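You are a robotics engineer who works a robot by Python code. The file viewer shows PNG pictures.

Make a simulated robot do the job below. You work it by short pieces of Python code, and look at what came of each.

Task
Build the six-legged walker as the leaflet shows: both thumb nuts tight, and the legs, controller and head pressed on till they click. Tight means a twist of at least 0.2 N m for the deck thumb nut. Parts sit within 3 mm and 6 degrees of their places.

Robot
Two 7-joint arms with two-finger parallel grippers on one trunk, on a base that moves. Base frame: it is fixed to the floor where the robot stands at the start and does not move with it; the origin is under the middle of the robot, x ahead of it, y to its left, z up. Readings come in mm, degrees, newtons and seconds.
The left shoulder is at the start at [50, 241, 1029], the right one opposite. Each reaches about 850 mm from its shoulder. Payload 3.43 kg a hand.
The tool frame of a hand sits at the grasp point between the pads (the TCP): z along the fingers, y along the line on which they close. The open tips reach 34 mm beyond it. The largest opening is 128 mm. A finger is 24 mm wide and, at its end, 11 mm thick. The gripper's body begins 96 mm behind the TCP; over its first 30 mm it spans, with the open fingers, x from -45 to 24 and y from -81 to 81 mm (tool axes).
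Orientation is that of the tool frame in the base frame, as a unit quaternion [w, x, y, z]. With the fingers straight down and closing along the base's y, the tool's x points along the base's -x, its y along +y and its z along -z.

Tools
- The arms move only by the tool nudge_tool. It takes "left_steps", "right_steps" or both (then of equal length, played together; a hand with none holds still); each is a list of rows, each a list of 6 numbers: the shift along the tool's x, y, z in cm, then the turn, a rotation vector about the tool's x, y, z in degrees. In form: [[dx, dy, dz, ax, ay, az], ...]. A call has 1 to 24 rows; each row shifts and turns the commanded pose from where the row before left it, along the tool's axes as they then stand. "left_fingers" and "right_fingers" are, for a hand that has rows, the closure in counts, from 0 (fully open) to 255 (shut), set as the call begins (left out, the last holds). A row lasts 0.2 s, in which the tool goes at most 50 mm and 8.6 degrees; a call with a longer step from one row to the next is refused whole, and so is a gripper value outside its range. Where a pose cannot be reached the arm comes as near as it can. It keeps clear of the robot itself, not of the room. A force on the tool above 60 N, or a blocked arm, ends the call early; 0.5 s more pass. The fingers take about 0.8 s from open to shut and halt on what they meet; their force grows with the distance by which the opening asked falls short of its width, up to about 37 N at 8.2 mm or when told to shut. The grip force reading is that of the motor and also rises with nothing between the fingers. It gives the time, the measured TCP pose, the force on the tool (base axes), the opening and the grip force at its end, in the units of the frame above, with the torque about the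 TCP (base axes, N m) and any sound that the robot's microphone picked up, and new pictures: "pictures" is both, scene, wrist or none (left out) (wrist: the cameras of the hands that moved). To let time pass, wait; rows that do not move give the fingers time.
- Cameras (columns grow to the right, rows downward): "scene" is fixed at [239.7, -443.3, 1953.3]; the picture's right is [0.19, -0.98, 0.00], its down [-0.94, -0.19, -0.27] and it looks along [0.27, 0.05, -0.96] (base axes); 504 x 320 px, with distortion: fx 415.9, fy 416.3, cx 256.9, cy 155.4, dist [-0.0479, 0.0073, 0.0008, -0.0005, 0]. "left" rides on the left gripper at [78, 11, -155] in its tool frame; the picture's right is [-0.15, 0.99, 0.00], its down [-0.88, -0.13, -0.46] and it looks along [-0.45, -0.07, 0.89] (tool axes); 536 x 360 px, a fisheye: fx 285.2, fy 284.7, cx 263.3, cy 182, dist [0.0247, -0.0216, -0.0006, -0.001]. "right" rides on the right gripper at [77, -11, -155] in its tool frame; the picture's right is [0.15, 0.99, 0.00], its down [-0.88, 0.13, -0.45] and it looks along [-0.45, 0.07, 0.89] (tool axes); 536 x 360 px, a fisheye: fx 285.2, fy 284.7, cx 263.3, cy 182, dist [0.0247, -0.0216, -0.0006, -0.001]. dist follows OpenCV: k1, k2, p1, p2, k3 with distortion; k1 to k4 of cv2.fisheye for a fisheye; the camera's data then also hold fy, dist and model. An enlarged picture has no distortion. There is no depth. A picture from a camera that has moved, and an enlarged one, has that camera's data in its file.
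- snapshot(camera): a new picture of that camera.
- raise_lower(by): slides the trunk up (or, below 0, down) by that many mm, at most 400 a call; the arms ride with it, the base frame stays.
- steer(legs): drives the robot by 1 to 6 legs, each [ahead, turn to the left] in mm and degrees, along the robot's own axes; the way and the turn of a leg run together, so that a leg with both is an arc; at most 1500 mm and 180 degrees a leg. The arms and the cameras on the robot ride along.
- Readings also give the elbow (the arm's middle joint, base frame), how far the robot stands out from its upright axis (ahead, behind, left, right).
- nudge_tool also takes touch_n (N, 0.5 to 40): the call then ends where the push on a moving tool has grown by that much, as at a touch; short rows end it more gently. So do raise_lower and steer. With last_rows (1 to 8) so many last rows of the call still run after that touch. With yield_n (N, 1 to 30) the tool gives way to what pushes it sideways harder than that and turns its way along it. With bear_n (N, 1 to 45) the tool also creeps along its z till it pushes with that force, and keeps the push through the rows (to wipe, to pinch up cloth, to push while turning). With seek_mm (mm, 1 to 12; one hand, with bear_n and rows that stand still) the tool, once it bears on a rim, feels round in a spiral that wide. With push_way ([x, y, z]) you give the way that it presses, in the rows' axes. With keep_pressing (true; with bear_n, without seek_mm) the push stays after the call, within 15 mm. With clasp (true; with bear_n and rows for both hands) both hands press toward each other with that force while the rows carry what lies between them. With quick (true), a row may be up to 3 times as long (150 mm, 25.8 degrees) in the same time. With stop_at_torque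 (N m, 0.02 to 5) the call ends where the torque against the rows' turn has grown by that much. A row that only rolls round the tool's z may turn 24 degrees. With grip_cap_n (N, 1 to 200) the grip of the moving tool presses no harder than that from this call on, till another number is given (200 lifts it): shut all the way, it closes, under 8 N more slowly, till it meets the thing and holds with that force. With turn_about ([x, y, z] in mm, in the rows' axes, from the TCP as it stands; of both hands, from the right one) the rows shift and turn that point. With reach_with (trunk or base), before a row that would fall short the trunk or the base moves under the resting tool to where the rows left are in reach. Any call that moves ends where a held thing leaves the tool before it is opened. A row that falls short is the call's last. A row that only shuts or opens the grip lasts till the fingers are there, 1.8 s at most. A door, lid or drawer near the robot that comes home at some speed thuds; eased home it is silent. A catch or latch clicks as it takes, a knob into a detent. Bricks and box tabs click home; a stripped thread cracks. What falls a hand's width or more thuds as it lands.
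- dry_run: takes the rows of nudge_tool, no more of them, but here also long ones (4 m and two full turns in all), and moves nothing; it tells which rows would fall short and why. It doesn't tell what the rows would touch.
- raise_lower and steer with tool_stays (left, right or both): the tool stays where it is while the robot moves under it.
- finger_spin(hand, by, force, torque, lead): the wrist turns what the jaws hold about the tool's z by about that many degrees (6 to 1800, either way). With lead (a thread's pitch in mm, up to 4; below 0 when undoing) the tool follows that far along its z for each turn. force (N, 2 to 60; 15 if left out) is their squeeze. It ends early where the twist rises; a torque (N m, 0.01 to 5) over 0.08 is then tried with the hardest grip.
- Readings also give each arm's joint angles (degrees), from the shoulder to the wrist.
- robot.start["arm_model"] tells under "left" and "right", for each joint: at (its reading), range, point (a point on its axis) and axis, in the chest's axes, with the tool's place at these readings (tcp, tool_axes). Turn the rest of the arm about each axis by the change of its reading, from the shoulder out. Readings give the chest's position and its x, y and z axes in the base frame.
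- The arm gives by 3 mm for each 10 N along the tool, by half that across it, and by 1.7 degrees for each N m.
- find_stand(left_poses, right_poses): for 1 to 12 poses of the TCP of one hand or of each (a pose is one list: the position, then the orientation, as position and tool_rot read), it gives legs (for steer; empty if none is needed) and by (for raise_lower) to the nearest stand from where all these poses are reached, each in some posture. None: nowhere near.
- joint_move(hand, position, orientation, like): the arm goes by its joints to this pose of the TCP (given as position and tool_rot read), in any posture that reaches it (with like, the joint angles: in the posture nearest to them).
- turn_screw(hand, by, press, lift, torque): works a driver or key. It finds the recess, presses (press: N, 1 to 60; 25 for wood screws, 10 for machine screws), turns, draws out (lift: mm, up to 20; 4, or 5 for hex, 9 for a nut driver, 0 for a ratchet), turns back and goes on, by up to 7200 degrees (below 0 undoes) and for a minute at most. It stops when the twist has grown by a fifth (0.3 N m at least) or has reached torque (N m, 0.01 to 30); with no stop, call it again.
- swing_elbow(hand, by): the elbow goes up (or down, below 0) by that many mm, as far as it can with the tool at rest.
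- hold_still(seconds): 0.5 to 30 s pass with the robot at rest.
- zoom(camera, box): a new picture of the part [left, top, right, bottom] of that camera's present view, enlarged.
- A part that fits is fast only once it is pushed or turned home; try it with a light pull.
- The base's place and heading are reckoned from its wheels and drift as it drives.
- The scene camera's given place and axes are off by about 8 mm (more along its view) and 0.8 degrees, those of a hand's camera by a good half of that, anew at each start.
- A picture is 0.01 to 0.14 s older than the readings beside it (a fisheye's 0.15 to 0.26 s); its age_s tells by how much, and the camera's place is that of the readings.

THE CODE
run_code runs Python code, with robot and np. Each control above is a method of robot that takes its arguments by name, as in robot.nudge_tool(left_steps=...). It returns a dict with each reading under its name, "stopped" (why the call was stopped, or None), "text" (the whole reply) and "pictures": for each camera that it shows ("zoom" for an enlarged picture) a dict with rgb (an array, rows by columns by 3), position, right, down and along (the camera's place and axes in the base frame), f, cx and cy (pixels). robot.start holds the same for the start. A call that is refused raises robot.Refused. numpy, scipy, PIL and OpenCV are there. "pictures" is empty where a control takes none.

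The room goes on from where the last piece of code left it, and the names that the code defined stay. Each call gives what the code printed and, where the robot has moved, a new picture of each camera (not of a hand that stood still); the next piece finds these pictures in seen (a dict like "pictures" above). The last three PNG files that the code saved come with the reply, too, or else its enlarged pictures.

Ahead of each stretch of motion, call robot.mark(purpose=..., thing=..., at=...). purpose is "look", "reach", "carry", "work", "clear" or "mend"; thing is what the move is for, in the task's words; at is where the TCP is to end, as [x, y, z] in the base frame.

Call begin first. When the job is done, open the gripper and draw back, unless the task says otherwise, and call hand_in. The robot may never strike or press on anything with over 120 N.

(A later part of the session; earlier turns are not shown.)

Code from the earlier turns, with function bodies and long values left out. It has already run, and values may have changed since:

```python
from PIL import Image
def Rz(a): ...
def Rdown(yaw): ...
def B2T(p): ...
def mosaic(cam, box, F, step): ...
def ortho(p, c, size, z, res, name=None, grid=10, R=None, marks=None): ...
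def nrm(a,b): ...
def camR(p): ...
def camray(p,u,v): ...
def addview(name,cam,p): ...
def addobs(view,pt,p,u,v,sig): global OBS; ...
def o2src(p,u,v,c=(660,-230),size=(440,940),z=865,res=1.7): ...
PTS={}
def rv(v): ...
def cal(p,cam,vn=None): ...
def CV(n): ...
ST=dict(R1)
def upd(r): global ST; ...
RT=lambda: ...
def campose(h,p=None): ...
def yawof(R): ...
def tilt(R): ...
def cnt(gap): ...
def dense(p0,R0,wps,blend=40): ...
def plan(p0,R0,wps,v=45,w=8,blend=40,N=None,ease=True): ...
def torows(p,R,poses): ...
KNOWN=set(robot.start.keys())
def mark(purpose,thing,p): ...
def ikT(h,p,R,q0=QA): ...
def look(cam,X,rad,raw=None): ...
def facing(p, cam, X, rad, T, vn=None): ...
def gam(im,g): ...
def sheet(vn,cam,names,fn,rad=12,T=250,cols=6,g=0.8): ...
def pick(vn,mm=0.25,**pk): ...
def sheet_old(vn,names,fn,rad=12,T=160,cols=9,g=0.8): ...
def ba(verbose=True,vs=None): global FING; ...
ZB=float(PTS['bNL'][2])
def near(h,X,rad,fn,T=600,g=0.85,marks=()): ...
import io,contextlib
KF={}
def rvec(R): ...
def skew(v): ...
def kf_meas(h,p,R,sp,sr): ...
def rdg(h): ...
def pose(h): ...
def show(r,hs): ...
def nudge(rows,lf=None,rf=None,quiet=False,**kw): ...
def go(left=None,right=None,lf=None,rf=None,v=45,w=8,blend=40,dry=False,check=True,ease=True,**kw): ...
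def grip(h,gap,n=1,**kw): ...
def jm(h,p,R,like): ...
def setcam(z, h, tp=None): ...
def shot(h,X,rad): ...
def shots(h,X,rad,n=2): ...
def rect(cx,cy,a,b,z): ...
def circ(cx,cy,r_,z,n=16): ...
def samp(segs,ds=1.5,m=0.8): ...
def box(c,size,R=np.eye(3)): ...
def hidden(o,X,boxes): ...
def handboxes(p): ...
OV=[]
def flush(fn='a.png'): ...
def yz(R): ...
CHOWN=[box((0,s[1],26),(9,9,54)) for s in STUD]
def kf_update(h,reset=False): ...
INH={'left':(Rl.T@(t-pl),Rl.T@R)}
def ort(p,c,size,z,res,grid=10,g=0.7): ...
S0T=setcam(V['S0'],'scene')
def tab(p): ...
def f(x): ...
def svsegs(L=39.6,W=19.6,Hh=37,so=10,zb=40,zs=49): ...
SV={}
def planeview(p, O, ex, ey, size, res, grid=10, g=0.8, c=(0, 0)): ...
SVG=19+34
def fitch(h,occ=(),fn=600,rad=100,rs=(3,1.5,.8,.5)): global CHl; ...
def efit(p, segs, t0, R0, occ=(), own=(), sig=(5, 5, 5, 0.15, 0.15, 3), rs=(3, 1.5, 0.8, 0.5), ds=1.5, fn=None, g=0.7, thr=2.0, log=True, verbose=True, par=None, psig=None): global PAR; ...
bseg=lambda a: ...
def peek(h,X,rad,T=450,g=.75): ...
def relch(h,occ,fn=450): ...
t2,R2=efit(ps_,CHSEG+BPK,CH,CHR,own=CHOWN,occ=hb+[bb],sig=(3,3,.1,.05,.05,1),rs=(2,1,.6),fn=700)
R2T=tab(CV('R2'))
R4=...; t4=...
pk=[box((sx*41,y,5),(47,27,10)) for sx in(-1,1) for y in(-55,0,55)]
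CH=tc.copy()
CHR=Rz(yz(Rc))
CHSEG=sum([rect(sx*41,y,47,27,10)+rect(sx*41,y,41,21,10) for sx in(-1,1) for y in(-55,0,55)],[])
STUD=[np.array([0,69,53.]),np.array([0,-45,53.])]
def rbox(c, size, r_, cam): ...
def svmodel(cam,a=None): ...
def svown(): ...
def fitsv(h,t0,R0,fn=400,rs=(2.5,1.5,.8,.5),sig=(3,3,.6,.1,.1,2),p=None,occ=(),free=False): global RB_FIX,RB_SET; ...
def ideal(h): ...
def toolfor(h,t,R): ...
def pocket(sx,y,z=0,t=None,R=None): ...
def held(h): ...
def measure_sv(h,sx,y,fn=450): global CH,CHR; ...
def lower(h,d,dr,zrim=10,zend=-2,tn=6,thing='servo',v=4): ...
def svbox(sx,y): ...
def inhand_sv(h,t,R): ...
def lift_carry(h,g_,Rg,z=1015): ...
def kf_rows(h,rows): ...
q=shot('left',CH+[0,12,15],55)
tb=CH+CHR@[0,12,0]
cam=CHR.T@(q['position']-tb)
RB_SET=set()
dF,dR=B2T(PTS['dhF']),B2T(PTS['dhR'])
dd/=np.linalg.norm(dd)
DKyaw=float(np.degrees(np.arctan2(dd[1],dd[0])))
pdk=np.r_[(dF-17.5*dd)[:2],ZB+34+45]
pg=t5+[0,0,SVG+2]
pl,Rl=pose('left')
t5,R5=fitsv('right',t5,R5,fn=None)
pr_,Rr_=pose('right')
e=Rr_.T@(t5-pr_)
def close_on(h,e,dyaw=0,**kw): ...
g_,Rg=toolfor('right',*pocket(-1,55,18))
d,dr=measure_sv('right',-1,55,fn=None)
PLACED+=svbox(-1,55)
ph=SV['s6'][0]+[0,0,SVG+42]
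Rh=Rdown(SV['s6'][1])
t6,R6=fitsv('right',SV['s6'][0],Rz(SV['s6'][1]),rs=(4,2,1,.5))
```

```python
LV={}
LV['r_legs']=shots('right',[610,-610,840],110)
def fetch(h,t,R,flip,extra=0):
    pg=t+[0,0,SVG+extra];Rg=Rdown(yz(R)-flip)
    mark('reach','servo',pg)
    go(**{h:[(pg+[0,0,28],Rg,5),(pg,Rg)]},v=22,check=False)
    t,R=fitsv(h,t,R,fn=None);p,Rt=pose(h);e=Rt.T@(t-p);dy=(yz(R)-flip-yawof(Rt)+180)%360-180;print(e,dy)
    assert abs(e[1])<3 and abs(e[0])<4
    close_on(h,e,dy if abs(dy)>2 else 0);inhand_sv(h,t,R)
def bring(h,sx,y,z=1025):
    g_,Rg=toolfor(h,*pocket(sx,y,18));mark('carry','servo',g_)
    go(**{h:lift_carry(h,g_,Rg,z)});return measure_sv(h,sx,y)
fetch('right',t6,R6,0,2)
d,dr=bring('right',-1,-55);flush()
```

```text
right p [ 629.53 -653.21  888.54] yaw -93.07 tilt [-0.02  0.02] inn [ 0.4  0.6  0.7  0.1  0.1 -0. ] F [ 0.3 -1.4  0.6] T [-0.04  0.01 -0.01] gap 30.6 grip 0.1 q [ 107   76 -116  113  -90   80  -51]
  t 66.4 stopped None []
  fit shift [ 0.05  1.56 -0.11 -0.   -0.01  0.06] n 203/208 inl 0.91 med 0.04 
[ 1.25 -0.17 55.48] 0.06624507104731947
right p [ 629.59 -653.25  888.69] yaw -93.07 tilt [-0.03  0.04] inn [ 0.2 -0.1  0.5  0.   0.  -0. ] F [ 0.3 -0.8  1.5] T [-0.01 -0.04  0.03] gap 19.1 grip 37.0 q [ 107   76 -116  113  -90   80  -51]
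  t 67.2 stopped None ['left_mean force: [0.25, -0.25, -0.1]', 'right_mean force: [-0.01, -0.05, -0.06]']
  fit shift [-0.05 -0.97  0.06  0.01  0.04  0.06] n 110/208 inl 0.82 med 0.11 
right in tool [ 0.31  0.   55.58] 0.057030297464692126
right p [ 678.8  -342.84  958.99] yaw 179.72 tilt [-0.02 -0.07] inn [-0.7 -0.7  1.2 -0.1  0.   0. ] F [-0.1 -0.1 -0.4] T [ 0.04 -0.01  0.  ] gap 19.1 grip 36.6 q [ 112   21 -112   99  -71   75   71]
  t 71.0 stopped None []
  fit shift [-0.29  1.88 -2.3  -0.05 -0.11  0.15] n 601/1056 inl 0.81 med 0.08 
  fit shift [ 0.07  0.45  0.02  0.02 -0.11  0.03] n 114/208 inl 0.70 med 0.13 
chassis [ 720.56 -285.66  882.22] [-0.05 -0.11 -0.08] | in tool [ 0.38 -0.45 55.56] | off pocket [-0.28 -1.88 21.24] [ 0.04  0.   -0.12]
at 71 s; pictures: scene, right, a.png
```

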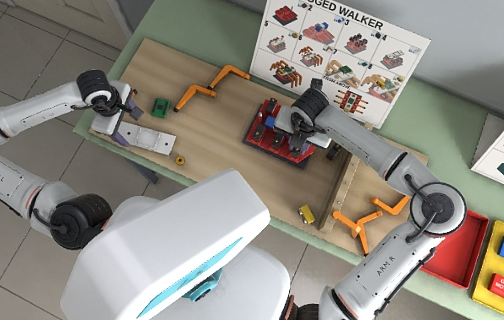

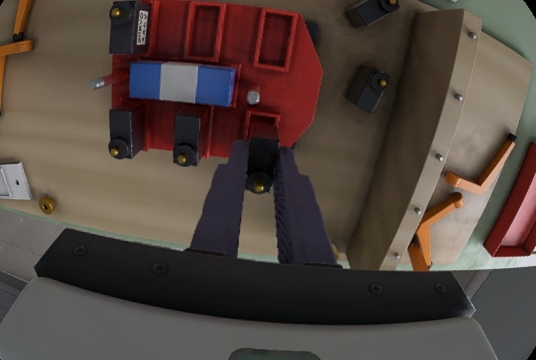

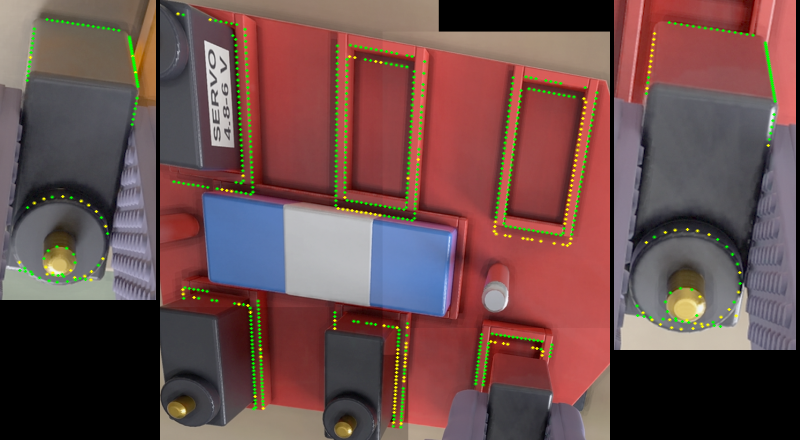

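```python
def mfit(p,segs,t0,R0,starts,fn=None,rs=(2,1.2,.8,.5),**kw):
    best=None
    for s in starts:
        b=io.StringIO()
        with contextlib.redirect_stdout(b): t,R=efit(p,segs,t0+R0@np.array(s,float),R0,rs=rs,**{**kw,'ds':kw.get('ds',1.5)*2})
        L=b.getvalue();n=int(L.split(' n ')[1].split('/')[0]);inl=float(L.split('inl ')[1].split()[0]);sc_=n*inl
        if best is None or sc_>best[0]: best=(sc_,t,R)
    return efit(p,segs,best[1],Rz(yz(best[2])) if kw.get('sig',[0]*6)[3]<1 else best[2],rs=(.8,.6,.5),fn=fn,**kw)
G9=[(a,b,0) for a in(-3,0,3) for b in(-2.5,0,2.5)]
YIN={'left':0.0,'right':-0.15}
def fitch(h,occ=(),fn=450,c=(0,0,10),rad=95):
    global CH,CHR
    p=shots(h,CH+c,rad)
    tc,Rc=mfit(p,CHSEG,CH,CHR,G9,own=CHOWN+PLACED,occ=occ,fn=fn,sig=(3,3,3,.3,.3,1.5));CH=tc;CHR=Rz(yz(Rc));return tc,Rc
def measure_sv(h,sx,y,fn=450):
    t,R=held(h)
    tc,Rc=fitch(h,[box(t+[0,0,22],(42,21,46),R)],fn,(sx*15,y*.3,10))
    INH[h][0][1]=YIN[h];t,R=held(h)
    t,R=fitsv(h,t,R,sig=(1,1,.15,.15,.3,.3),rs=(1.5,.8,.5),fn=None);p_,R_=pose(h);INH[h]=(R_.T@(t-p_),R_.T@R);yy=INH[h][0][1];INH[h][0][1]=YIN[h];t,R=held(h)
    tp,Rp=pocket(sx,y,0,tc,Rc);d=Rc.T@(t-tp);dr=rvec(R@(Rc@Rz(0 if sx>0 else 180)).T)
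    print('chassis',tc,rvec(Rc),'| in tool',INH[h][0],round(yy,2),'| off pocket',d,dr);return d,dr
d,dr=measure_sv('right',-1,-55,fn=600);flush()
```

```text
fit shift [ 0.   -0.   -0.04 -0.01 -0.13  0.01] n 668/1056 inl 0.79 med 0.09 
  fit shift [ 0.02  0.28  0.02  0.02 -0.11  0.01] n 113/208 inl 0.73 med 0.12 
chassis [ 723.45 -285.62  882.13] [-0.01 -0.13 -0.1 ] | in tool [ 0.39 -0.15 55.54] -0.43 | off pocket [-3.13 -2.22 21.41] [ 0.03 -0.09 -0.09]
at 71 s; pictures: a.png
```

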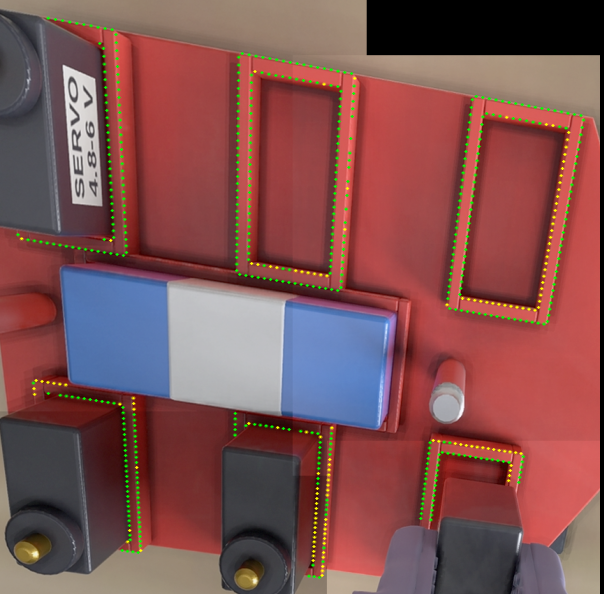

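```python
lower('right',d,dr,zend=-3)
d,dr=measure_sv('right',-1,-55,fn=None)
assert d[2]<2
PLACED+=svbox(-1,-55)
mark('clear','servo',pose('right')[0]);grip('right',31,quiet=True)
ph=SV['s3'][0]+[0,0,SVG+42];Rh=Rdown(SV['s3'][1]);p_,R_=pose('right')
mark('reach','servo',ph)
go(right=[(p_+[0,0,55],R_,15),((712,-400,1000),Rdown(-95),30),(ph+[0,0,50],Rh,20),(ph,Rh)])
t3,R3=fitsv('right',SV['s3'][0],Rz(SV['s3'][1]),rs=(4,2,1,.5));print(t3,yz(R3));flush()
```

```text
stopped [ 681.41 -341.2   939.65] [ 0.48 -0.7   0.4 ] []
  fit shift [ 0.01 -0.17  0.29  0.17 -0.06 -0.06] n 610/1056 inl 0.77 med 0.12 
  fit shift [-0.1   0.26  0.01  0.03 -0.06  0.06] n 108/208 inl 0.62 med 0.22 
chassis [ 722.57 -288.85  883.04] [ 0.17 -0.06 -0.15] | in tool [ 0.29 -0.15 55.53] -0.41 | off pocket [0.25 2.57 1.27] [-0.18 -0.21  0.1 ]
right p [ 737.75 -436.94  928.43] yaw -12.84 tilt [0.   0.11] inn [ 0.8 -1.5  0.1  0.2  0.2  0.1] F [-0.3 -0.4 -0.2] T [0.02 0.01 0.  ] gap 30.7 grip 0.2 q [  97   34 -100   91  -84   84 -111]
  t 79.8 stopped None []
  fit shift [-2.25 -1.59 -0.01  0.03  0.   -0.86] n 208/208 inl 0.89 med 0.08 
[ 734.96 -437.69  833.32] -13.71219597534787
at 80 s; pictures: scene, right, a.png
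```

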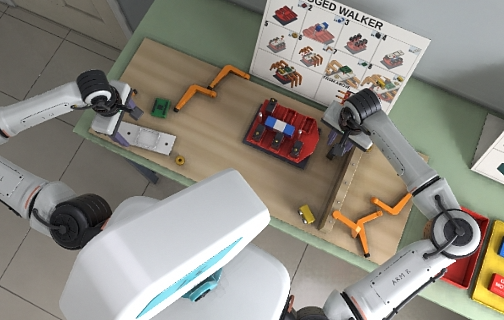

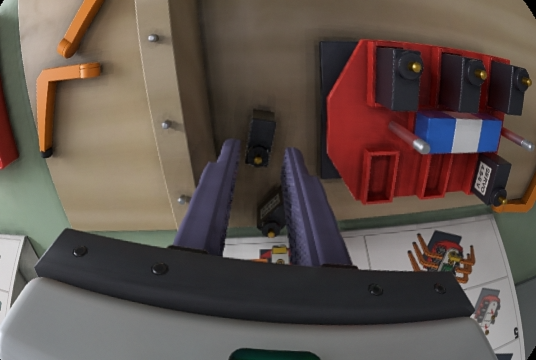

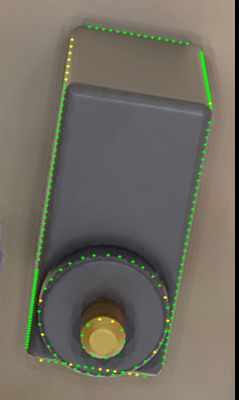

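```python
def outline(a):
    c=[(a[0],a[1]),(-a[0],a[1]),(-a[0],a[2]),(-a[3],a[4]),(a[3],a[4]),(a[0],a[2])];return [((*c[i],0),(*c[(i+1)%6],0)) for i in range(6)]
efit(R2T,outline,t4,R4,own=CHOWN+pk,par=[66,81.5,-72,22.5,-98],psig=[2]*5,rs=(2,1,.7,.5),sig=(.01,)*6,fn=600)
OUT=outline(PAR)
CHPK=list(CHSEG)
CHSEG=CHPK+OUT+sum([circ(0,s[1],3.1,52.9,24) for s in STUD],[])*2+rect(0,12,35,87,8)
CHOWN=[box((0,s[1],25),(8,8,50)) for s in STUD]+[box((sx*41,y,4.6),(46,26,9.2)) for sx in(-1,1) for y in(-55,0,55)]
CH=np.array([721.2,-286.3,883.2])
fetch('right',t3,R3,0)
d,dr=bring('right',1,0);flush()
```

```text
fit shift [-0.  0. -0. -0.  0.  0.] n 283/386 inl 0.88 med 0.02 [ 66.79  81.64 -71.3   21.96 -97.73]
right p [ 734.82 -437.45  886.89] yaw -13.71 tilt [ 0.01 -0.03] inn [-0.3  0.6  1.3 -0.1 -0.   0. ] F [ 0.7  1.  -0.3] T [ 0.    0.02 -0.01] gap 30.7 grip 0.1 q [  94   34 -102   92  -87   80 -109]
  t 81.0 stopped None []
  fit shift [-0.54  0.29 -0.17  0.03 -0.    0.2 ] n 208/208 inl 0.92 med 0.08 
[ 0.41 -0.03 53.74] 0.19852446822599745
right p [ 734.74 -437.4   887.09] yaw -13.71 tilt [ 0.03 -0.04] inn [-0.3  0.2  0.6 -0.1 -0.1  0. ] F [0.1 1.1 0.7] T [-0.03 -0.02  0.03] gap 18.8 grip 37.0 q [  94   34 -102   92  -87   80 -109]
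  t 81.7 stopped None ['left_mean force: [0.06, -0.14, -0.18]', 'right_mean force: [-0.12, -0.26, 0.25]']
  fit shift [ 0.67 -0.38  0.1  -0.    0.05  0.02] n 110/208 inl 0.84 med 0.15 
right in tool [-0.39 -0.21 53.84] 0.020664395600059393
right p [ 761.85 -285.16  955.34] yaw -0.19 tilt [0.06 0.  ] inn [ 0.1  1.5  0.4 -0.  -0.  -0.1] F [ 1.2 -0.   0.5] T [0.01 0.02 0.  ] gap 18.8 grip 36.4 q [  98    7  -98   69  -80   87 -119]
  t 84.0 stopped None []
  fit shift [-0.13 -0.01  0.21  0.08  0.04  0.03] n 892/1699 inl 0.74 med 0.08 
  fit shift [ 0.08 -0.12  0.02 -0.01  0.1  -0.  ] n 111/208 inl 0.67 med 0.20 
chassis [ 720.93 -288.16  882.61] [ 0.08  0.04 -0.05] | in tool [-0.47 -0.15 53.82] -0.27 | off pocket [ 0.43  2.91 18.94] [-0.11  0.05 -0.13]
at 84 s; pictures: scene, right, a.png
```

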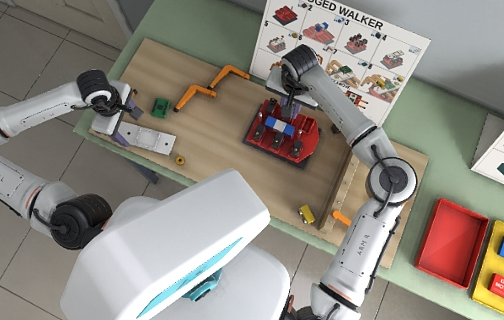

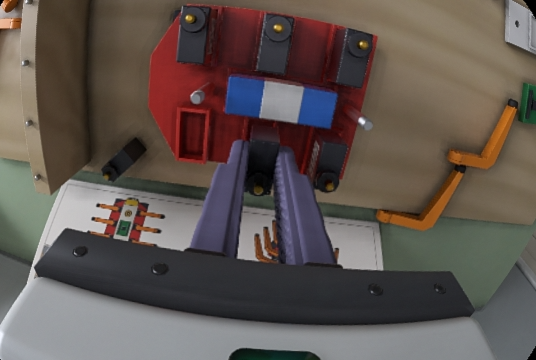

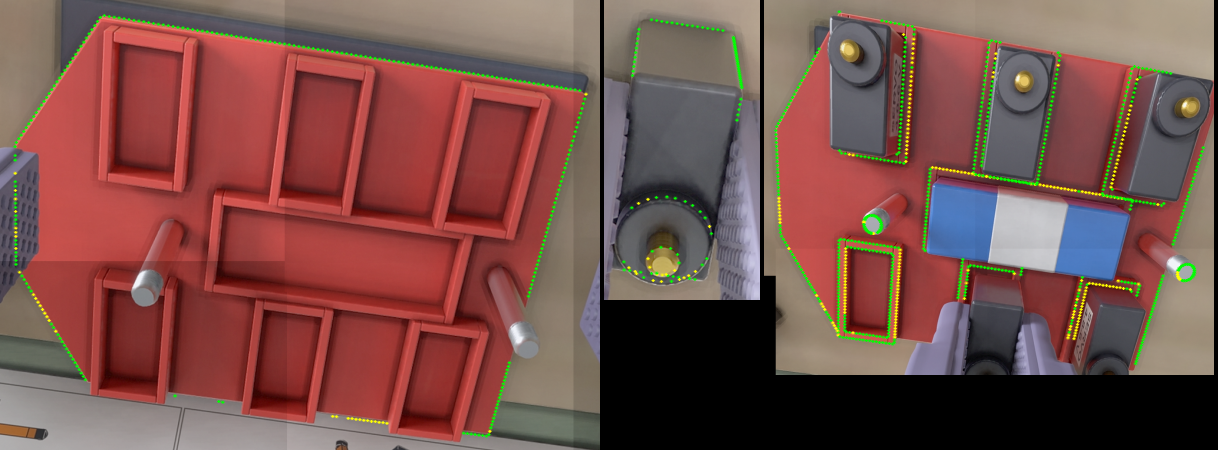

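```python
OUT=outline([66.1,81.6,-71.7,22.2,-97.8]);CHSEG=CHPK+OUT+sum([circ(0,s[1],3.1,52.9,24) for s in STUD],[])*2+rect(0,12,35,87,8)
lower('right',d,dr,zend=-3)
d,dr=measure_sv('right',1,0,fn=None)
assert d[2]<2
PLACED+=svbox(1,0)
mark('clear','servo',pose('right')[0]);grip('right',31,quiet=True)
ph=SV['s2'][0]+[0,0,SVG+42];Rh=Rdown(SV['s2'][1])
mark('reach','servo',ph)
go(right=lift_carry('right',ph,Rh,1000))
t2,R2_=fitsv('right',SV['s2'][0],Rz(SV['s2'][1]),rs=(4,2,1,.5));print(t2,yz(R2_));flush()
```

```text
stopped [ 762.11 -288.16  948.38] [-0.44  0.51  0.1 ] []
  fit shift [ 0.01 -0.01  0.02  0.12  0.03 -0.03] n 908/1699 inl 0.75 med 0.11 
  fit shift [ 0.02 -0.13  0.02 -0.02  0.1   0.  ] n 111/208 inl 0.68 med 0.18 
chassis [ 721.69 -286.3   883.78] [ 0.12  0.03 -0.3 ] | in tool [-0.5  -0.15 53.8 ] -0.28 | off pocket [-0.03 -1.82 10.83] [-0.21  0.16  0.4 ]
Traceback (most recent call last):
  File "code63", line 4, in <module>
    assert d[2]<2
           ^^^^^^
AssertionError
at 85 s; pictures: scene, right, 416_zoom.png, 417_zoom.png, 418_zoom.png
```

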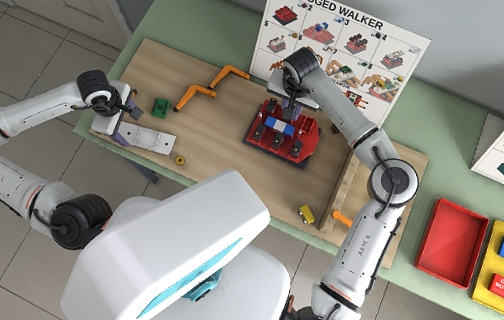

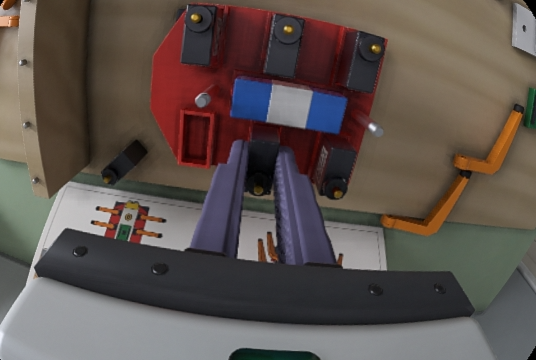

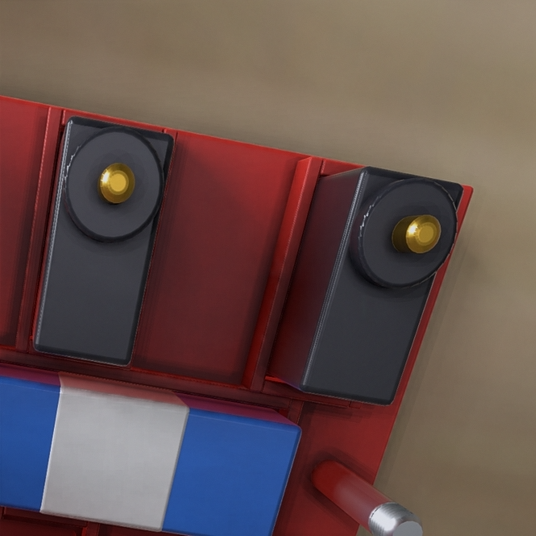

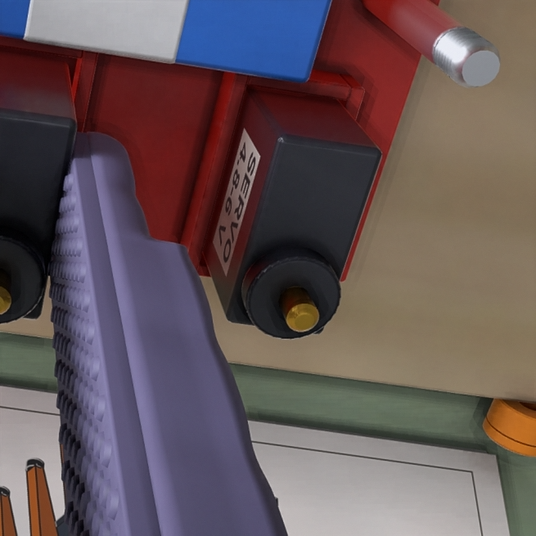

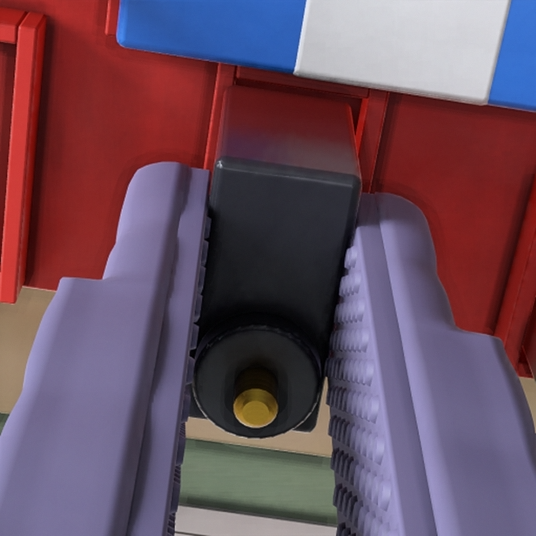

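```python
lower('right',d,dr,zend=-3,v=3)
d,dr=measure_sv('right',1,0,fn=None);peek('right',CH+[41,0,20],50,300);flush()
```

```text
stopped [ 761.06 -286.32  938.05] [-0.12  0.9   1.1 ] []
  fit shift [ 0.05 -0.02 -0.04  0.18 -0.06 -0.05] n 898/1699 inl 0.71 med 0.12 
  fit shift [ 0.28 -0.1   0.01 -0.02  0.02  0.  ] n 110/208 inl 0.69 med 0.13 
chassis [ 721.07 -286.04  883.35] [ 0.18 -0.06 -0.17] | in tool [-0.77 -0.15 53.79] -0.25 | off pocket [-0.12 -0.31  0.87] [-0.25  0.19 -0.07]
at 87 s; pictures: scene, right, a.png
```

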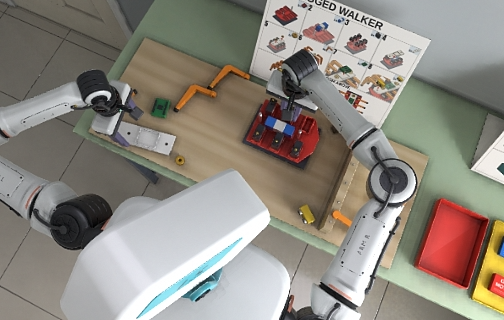

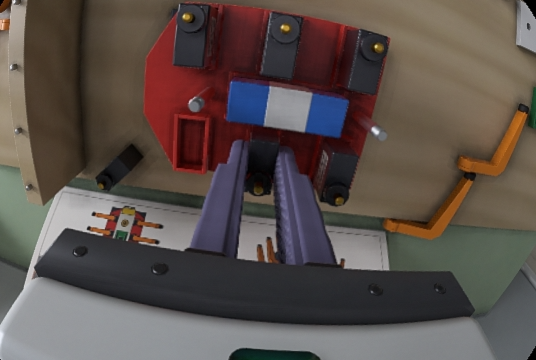

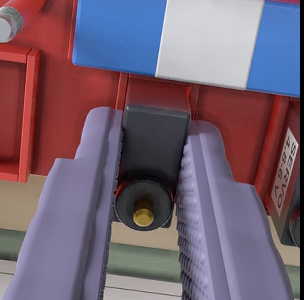

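```python
PLACED+=svbox(1,0)
mark('clear','servo',pose('right')[0]);grip('right',31,quiet=True)
ph=SV['s2'][0]+[0,0,SVG+42];Rh=Rdown(SV['s2'][1])
mark('reach','servo',ph)
go(right=lift_carry('right',ph,Rh,1000))
t2,R2_=fitsv('right',SV['s2'][0],Rz(SV['s2'][1]),rs=(4,2,1,.5),fn=None);print(t2,yz(R2_))
t2,R2_=fitsv('right',t2,R2_,rs=(2,1,.5),fn=None);print(t2,yz(R2_))
r=upd(robot.hold_still(seconds=0.6));print(rdg('right')[0],r['clock'])
t2,R2_=fitsv('right',t2,R2_,rs=(3,2,1,.5));print(t2,yz(R2_));flush()
```

```text
right p [ 813.13 -424.96  927.37] yaw -43.95 tilt [ 0.01 -0.05] inn [-0.1 -0.1 -1.4 -0.1 -0.   0.1] F [-0.4  0.7 -0.3] T [-0.   -0.04 -0.01] gap 30.6 grip 0.0 q [  96   22 -100   67  -82   85  -92]
  t 90.5 stopped None []
  fit shift [-1.44  0.78 -0.25  0.02 -0.03 -1.49] n 205/208 inl 0.68 med 0.17 
[ 811.75 -424.12  833.08] -45.491240018012405
  fit shift [ 0.02 -0.05 -0.23  0.02 -0.03 -0.08] n 207/208 inl 0.70 med 0.15 
[ 811.77 -424.17  832.85] -45.57492782608777
[ 812.09 -425.25  926.5 ] 91.1
  fit shift [ 0.59 -0.67  0.07  0.03 -0.01 -0.37] n 208/208 inl 0.82 med 0.15 
[ 812.36 -424.84  832.92] -45.94036108013473
at 91 s; pictures: scene, right, a.png
```

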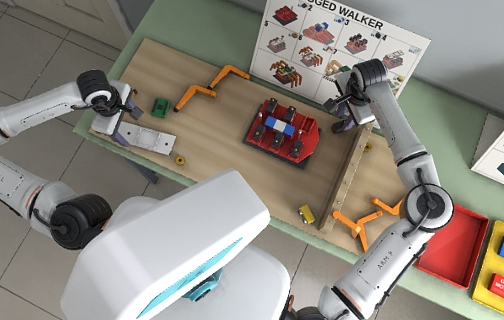

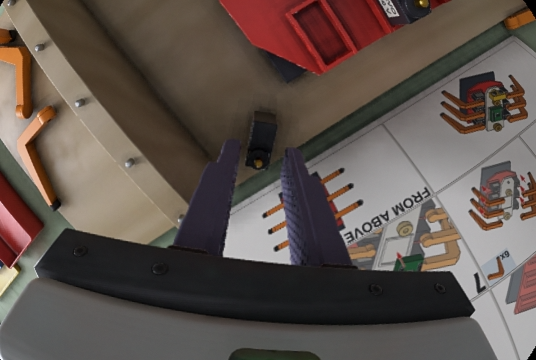

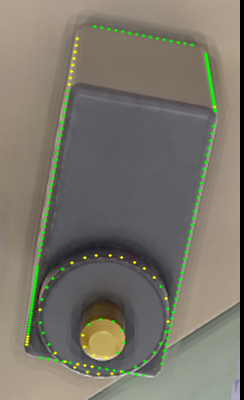

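```python
def go(left=None,right=None,lf=None,rf=None,v=45,w=8,blend=40,dry=False,check=True,ease=True,settle=0,**kw):
    W={h:x for h,x in(('left',left),('right',right)) if x is not None}
    S={h:pose(h) for h in W}
    N=max(len(plan(*S[h],W[h],v,w,blend,ease=ease)) for h in W)
    PL={h:plan(*S[h],W[h],v,w,blend,N,ease) for h in W}
    rows={h:torows(*S[h],PL[h])+[[0.]*6]*settle for h in W}
    M=N+settle;nc=-(-M//24);k=-(-M//nc)
    if dry or check:
        idx=sorted(set(np.linspace(0,N-1,min(N,24)).round().astype(int)))
        t=robot.dry_run(**{h+'_steps':torows(*S[h],[PL[h][i] for i in idx]) for h in W})['text']
        if dry: print(N,'rows;',t);return
        if 'every row is in reach' not in t: print('DRY:',t);raise RuntimeError('would fall short')
    for i in range(nc):
        r=nudge({h:rows[h][i*k:(i+1)*k] for h in W},lf,rf,quiet=True,**kw)
        if r['stopped']: break
    show(r,W);return r
def show(r,hs):
    snd=[l for l in r['text'].split('\n') if l.split(':')[0] not in KNOWN and not l.startswith('at ') and 'joints allow' not in l and 'mean force' not in l and l!=r.get('stopped')]
    for h in hs:
        p,R=pose(h);print(h,'p',p.round(1),'yaw %.2f'%yawof(R),'tilt',tilt(R).round(1),'inn',KF[h]['e'][:3].round(1),'F',B2T(ST[h+'_ft_force']).round(1),'T',B2T(ST[h+'_wrist_torque']),'gap',ST[h+'_finger_gap'],'grip',ST[h+'_gripper_force'],'q',np.round(ST[h+'_joint angles']).astype(int))
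    if r.get('stopped') or snd: print('  t',r.get('clock'),'stopped',r.get('stopped'),snd)
def bring(h,sx,y,z=1025):
    g_,Rg=toolfor(h,*pocket(sx,y,17));mark('carry','servo',g_)
    go(**{h:lift_carry(h,g_,Rg,z)},settle=3);return measure_sv(h,sx,y)
fetch('right',t2,R2_,0)
d,dr=bring('right',1,-55,1010);flush()
```

```text
right p [ 812.3 -425.7  885.7] yaw -46.04 tilt [ 0.  -0.1] inn [ 0.  -1.8 -0.5] F [-0.1  0.2  0. ] T [-0.01 -0.    0.01] gap 30.6 grip 0.1 q [  93   22 -103   67  -83   80  -90]
  fit shift [-0.77 -0.27  0.29  0.    0.01 -0.16] n 208/208 inl 0.88 med 0.08 
[ 1.02 -0.08 52.49] -0.05743001557601701
right p [ 812.4 -426.   885.6] yaw -46.09 tilt [ 0.  -0.1] inn [ 0.1 -0.9 -0.4] F [-0.6  0.6 -0.8] T [-0.   -0.03  0.03] gap 18.6 grip 36.7 q [  93   22 -103   67  -83   80  -90]
  fit shift [ 0.24 -0.25  0.09  0.01  0.03 -0.02] n 110/208 inl 0.81 med 0.12 
right in tool [ 0.94  0.   52.28] -0.018873958863146356
right p [ 762.6 -341.2  952.7] yaw -0.21 tilt [0.  0.1] inn [-0.4  0.   0.1] F [-0.1  0.2 -0.8] T [-0.04  0.   -0.02] gap 18.6 grip 36.6 q [  98   17  -97   77  -81   87 -121]
  fit shift [ 0.04 -0.02  0.04 -0.23 -0.1  -0.03] n 801/1699 inl 0.75 med 0.12 
  fit shift [-0.13 -0.09  0.03 -0.03  0.16  0.03] n 113/208 inl 0.52 med 0.24 
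chassis [ 721.58 -287.31  884.68] [-0.23 -0.1   0.  ] | in tool [ 1.07 -0.15 52.25] -0.24 | off pocket [-1.02  1.03 15.53] [ 0.3   0.27 -0.2 ]
at 96 s; pictures: scene, right, a.png
```

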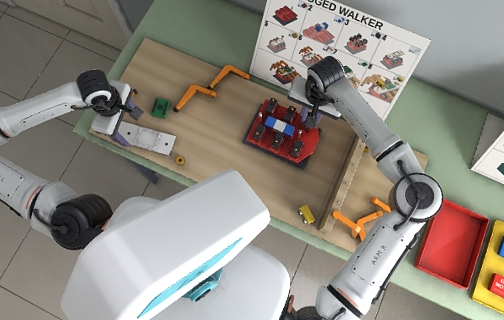

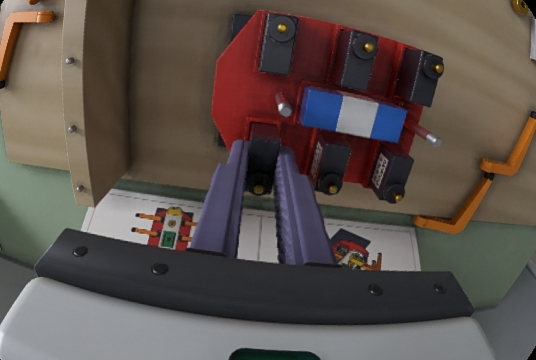

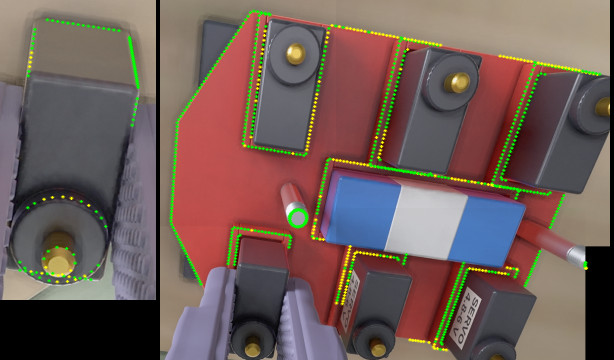

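```python
lower('right',d,dr,zend=-3)
d,dr=measure_sv('right',1,-55,fn=None)
kf_update('left')
pdq=shots('left',[556,60,ZB+5],125,n=3);LV['l_deck']=pdq
ex=Rz(DKyaw)[:,0];ey=Rz(DKyaw)[:,1];O=np.r_[dF[:2],ZB+7]
Image.fromarray(planeview(pdq,O,ex,ey,(220,80),7,c=(-38,0),g=1.3)).save('a.png')
qc=shot('left',[655,70,ZB+10],38);LV['l_ctrl']=qc;Image.fromarray(gam(qc['rgb'],.7)).save('b.png')
```

```text
no touch [ 763.19 -341.83  934.84] [-0.02 -0.73  2.3 ] []
  fit shift [ 0.06 -0.   -0.03 -0.18 -0.14 -0.03] n 779/1699 inl 0.76 med 0.14 
  fit shift [ 0.36  0.03  0.02 -0.02  0.11  0.01] n 109/208 inl 0.61 med 0.20 
chassis [ 721.44 -286.98  881.26] [-0.18 -0.14 -0.24] | in tool [ 0.71 -0.15 52.23] -0.12 | off pocket [0.3  0.33 1.08] [0.28 0.4  0.28]
at 97 s; pictures: scene, right, a.png, b.png
```

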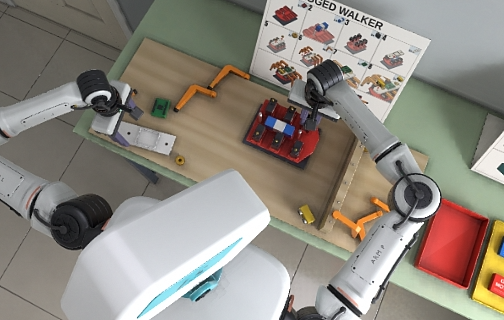

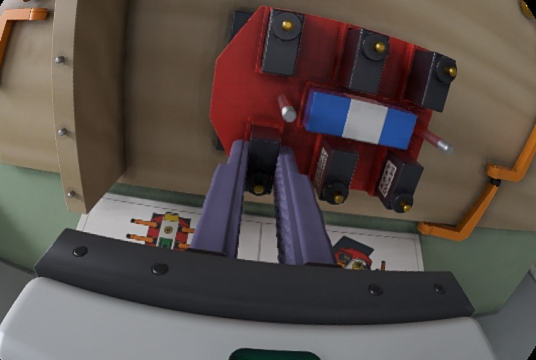

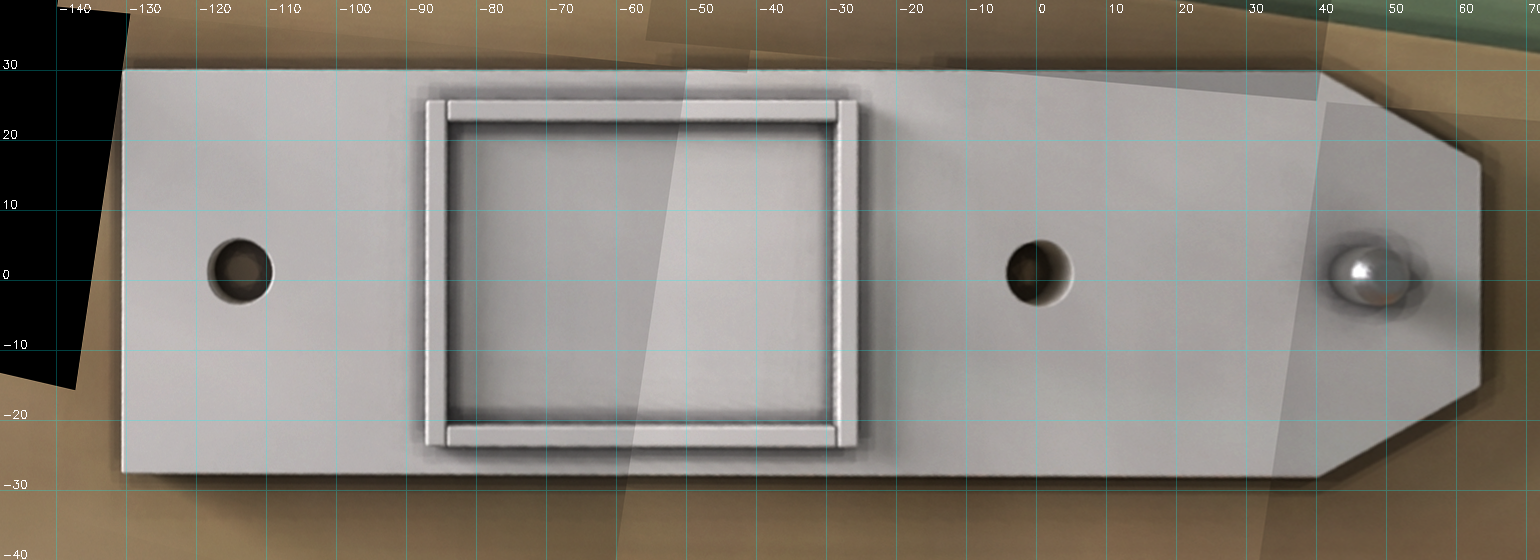

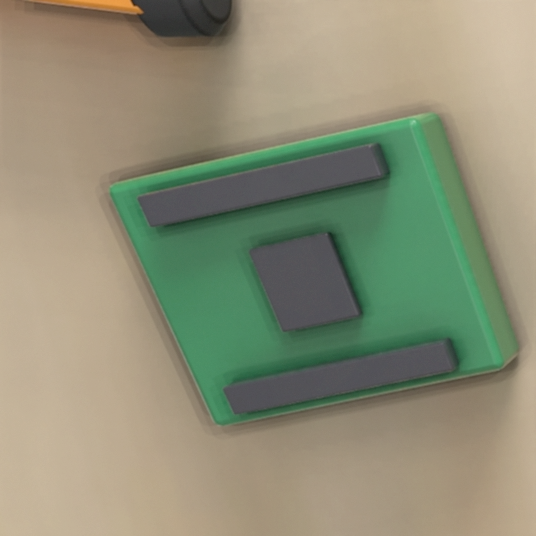

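```python
PLACED+=svbox(1,-55)
def deckm(a):
    T,W,xr,xn,xc,wn,hr,fh=a[:8];c=[(xr,W),(xr,-W),(xc,-W),(xn,-wn),(xn,wn),(xc,W)]
    return [((*c[i],T),(*c[(i+1)%6],T)) for i in range(6)]+(circ(0,0,hr,T,24)+circ(-114,0,hr,T,24))*2+rect(a[8],0,a[9],a[10],T+fh)+rect(a[8],0,a[9]+6,a[10]+6,T+fh)
DKP=[6,29,-131,63,40,16,4.7,3,-57,55,43.5]
td,Rd=efit(pdq,deckm,np.r_[(dF+0.5*ex+ey)[:2],ZB],Rz(DKyaw),par=DKP,psig=[1.5,1,1,1,1,1,.5,1.5,.01,1,1],sig=(2,2,.01,.15,.15,1),rs=(1.5,1,.7,.5),log=False,thr=1,fn=900);print(td,rvec(Rd));DKP=list(PAR)
flush()
R1T=tab(CV('R1'))
Image.fromarray(np.hstack([ort(R1T,(790,-510),(60,60),ZB+14.6,7),ort(R1T,(790,-510),(60,60),ZB,7),ort(S0T,(790,-510),(60,60),916,7)])).save('b.png')
```

```text
fit shift [ 0.03 -0.34  0.    0.04 -0.01 -0.13] n 687/687 inl 1.00 med 0.04 [   7.24   28.91 -130.81   63.09   40.1    15.93    4.65    2.1   -57.     55.02   43.  ]
[546.16 113.1  833.33] [ 0.03 -0.04 98.34]
at 97 s; pictures: a.png, b.png
```

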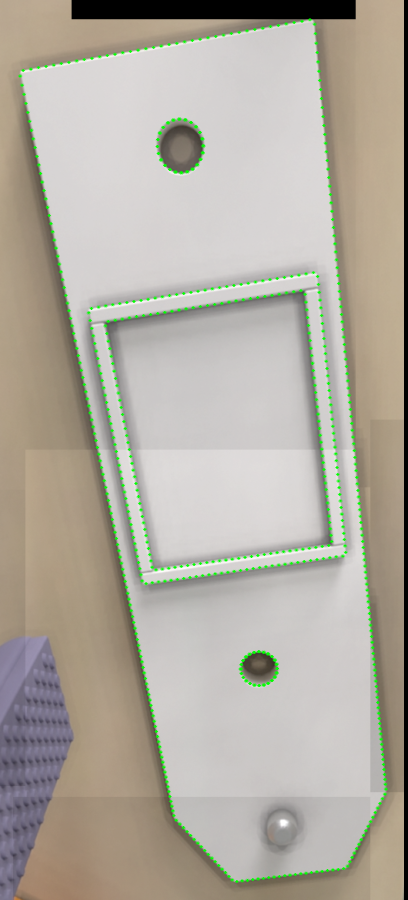

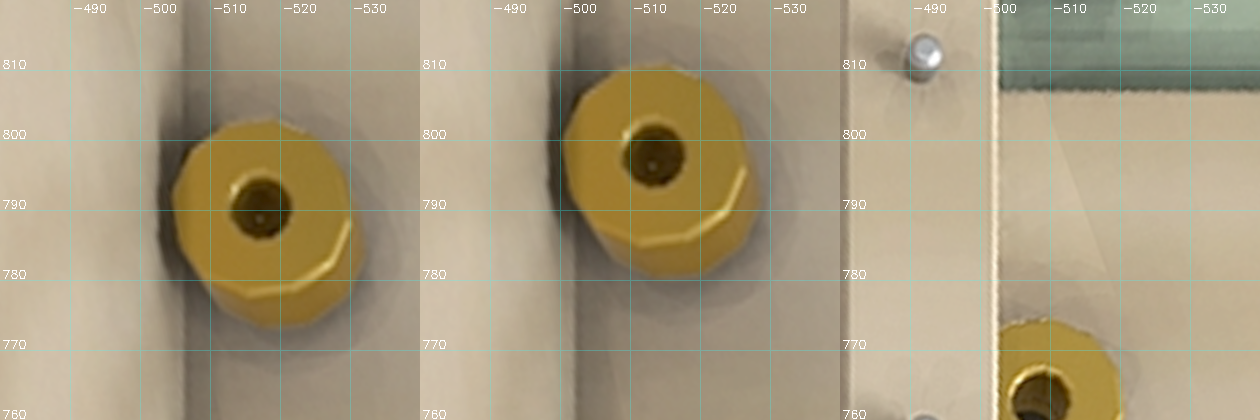

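```python
pl,Rl=pose('left');g=ST['left_finger_gap']/2
q=shot('scene',pl+Rl@[0,0,-30],90)
Image.fromarray(np.hstack([planeview(q,pl+Rl@[0,-g,0],Rl[:,0],Rl[:,2],(80,150),4.5,c=(0,-35)),planeview(q,pl+Rl@[0,g+16.5,0],Rl[:,0],Rl[:,2],(80,150),4.5,c=(0,-35)),
  planeview(setcam(mosaic('left',[130,120,400,300],900,(150,150)),'left'),pl+Rl@[0,-g-1,0],Rl[:,0],Rl[:,2],(80,150),4.5,c=(0,-35))])).save('a.png')
```

```text
at 97 s; pictures: a.png
```

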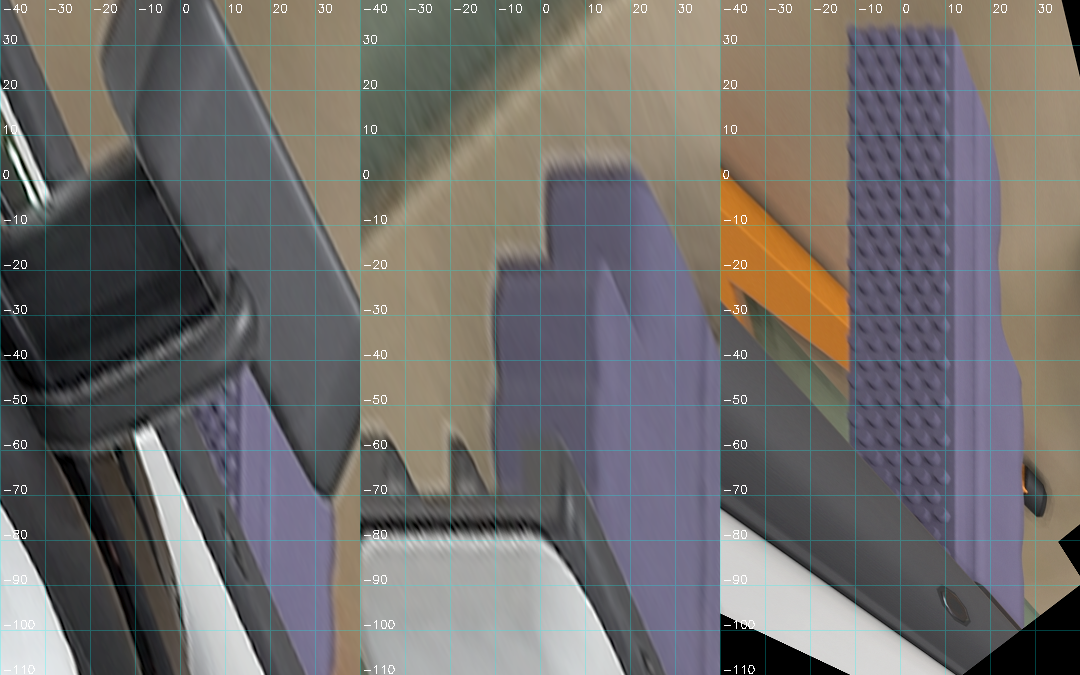

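```python
DKSEG=deckm(DKP);DT=DKP[0]
mark('clear','servo',pose('right')[0]);grip('right',31,quiet=True)
N2=B2T(PTS['nut2']);N2[2]=ZB
ph=N2+[0,-1,34+102];Rh=Rdown(-90)
pg=td+Rd@[-17.5,0,0];pg[2]=td[2]+DT-4.8+34;Rg=Rdown(yz(Rd))
mark('reach','deck and thumb nut',pg)
p_,R_=pose('right')
go(right=[(p_+[0,0,65],R_,25),(ph+[0,10,35],Rh,25),(ph,Rh)],left=[(pg+[0,0,20],Rg,5),(pg,Rg)],rf=40,settle=2)
pl,Rl=pose('left')
def fitdeck(h,t,R,sig=(2,2,2,.2,.2,1),fn=600,rs=(2.5,1.5,.8,.5),occ=()):
    p=shots(h,t+R@[-35,0,5],115,n=2)
    return efit(p,DKSEG,t,R,sig=sig,rs=rs,log=False,thr=1,fn=fn,occ=occ)
t,R=fitdeck('left',td,Rd);print('deck in tool',Rl.T@(t-pl),rvec(R@Rz(-yawof(Rl))))
td,Rd=t,R
pr_,Rr_=pose('right');qq=shot('right',[783,-495,920],50)
OV.append(ort(qq,(783,-500),(90,70),923,6));flush()
print(B2T(PTS['p1']),B2T(PTS['p2']),B2T(PTS['nut2']))
```

```text
left p [549.1  95.6 870. ] yaw 98.35 tilt [ 0.  -0.1] inn [ 0.8 -0.4  0.6] F [ 0.7 -0.  -0.3] T [0.   0.   0.03] gap 76.1 grip 0.0 q [ 110   91 -122  131  -98   81  -40]
right p [ 790.2 -518.   968.5] yaw -90.03 tilt [0. 0.] inn [ 0.1  0.5 -1.1] F [ 0.6 -0.6 -1.3] T [ 0.01 -0.01 -0.02] gap 39.5 grip 0.0 q [ 103   37 -104   77  -78   87  -52]
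  fit shift [ 0.65 -0.3   0.25  0.12  0.01 -0.12] n 652/687 inl 0.99 med 0.05 
deck in tool [-17.36  -0.26  36.41] [ 0.16  0.01 -0.13]
[ 808.97 -491.35  924.07] [ 755.43 -491.43  923.63] [ 790.16 -517.35  848.77]
at 102 s; pictures: scene, right, left, a.png
```

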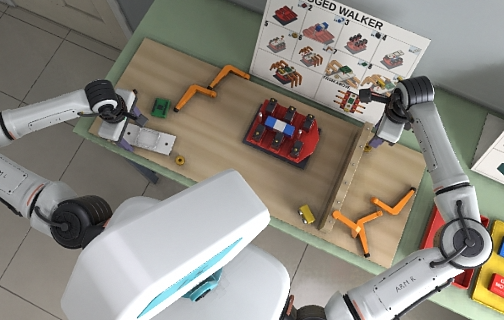

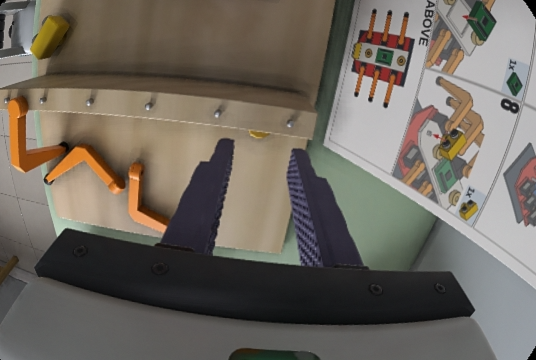

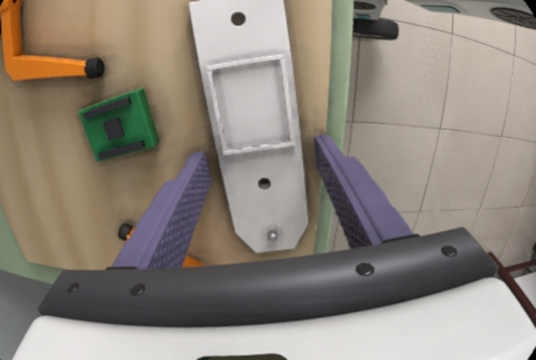

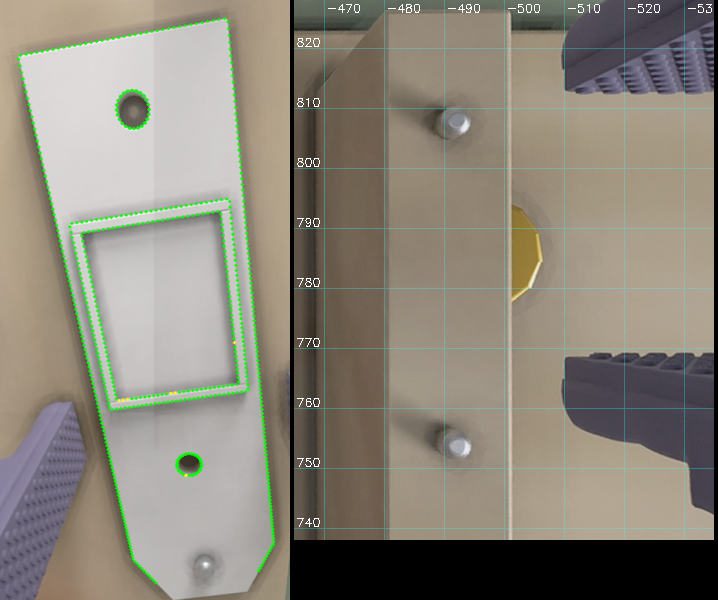

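```python
pg=np.array([788.7,-518.6,ZB+5+34])
mark('reach','thumb nut',pg)
go(right=[(pg+[0,0,90],Rdown(-90.4),3),(pg,Rdown(-90.4))],v=14,check=False)
nudge({'left':[[0]*6],'right':[[0]*6]},lf=0,rf=0)
pl,Rl=pose('left');t,R=fitdeck('left',td,Rd,fn=None);INH['left']=(Rl.T@(t-pl),Rl.T@R);print(INH['left'][0],rvec(R@Rz(-yawof(Rl))))
g_,Rg=toolfor('left',CH+CHR@[0,-45,59],CHR@Rz(-90));g_[2]=883.3+59+INH['left'][0][2]
pr_,Rr_=pose('right')
WL=[(pl+[0,0,70],Rdown(103),35),((640,-90,1020),Rdown(185),80),(np.r_[g_[:2],1020],Rg,20),(g_,Rg)]
go(left=WL,dry=True)
```

```text
right p [ 788.7 -518.5  872.6] yaw -90.40 tilt [-0.  0.] inn [-0.   0.1  0.4] F [ 0.5 -0.5  0. ] T [-0.    0.01  0.  ] gap 39.5 grip 0.0 q [  94   37 -106   77  -84   77  -51]
left p [549.   95.8 869.9] yaw 98.35 tilt [ 0.1 -0.1] inn [-0.2  0.5 -0.2] F [ 0.1  0.  -0.2] T [ 0.04 -0.03 -0.05] gap 56.9 grip 36.7 q [ 110   91 -121  131  -98   81  -40]
right p [ 788.7 -518.5  872.6] yaw -90.39 tilt [-0.  0.] inn [0.1 0.  0.2] F [ 0.1 -0.6  0.9] T [0.01 0.04 0.02] gap 24.2 grip 36.8 q [  94   37 -106   77  -84   77  -51]
  fit shift [-0.32  0.15 -0.26  0.04 -0.01  0.04] n 610/687 inl 0.98 med 0.05 
[-17.43  -0.    36.59] [ 0.2  0.  -0.1]
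25 rows; every row is in reach
at 105 s; pictures: scene, right, left, 496_zoom.png, 497_zoom.png, 498_zoom.png
```

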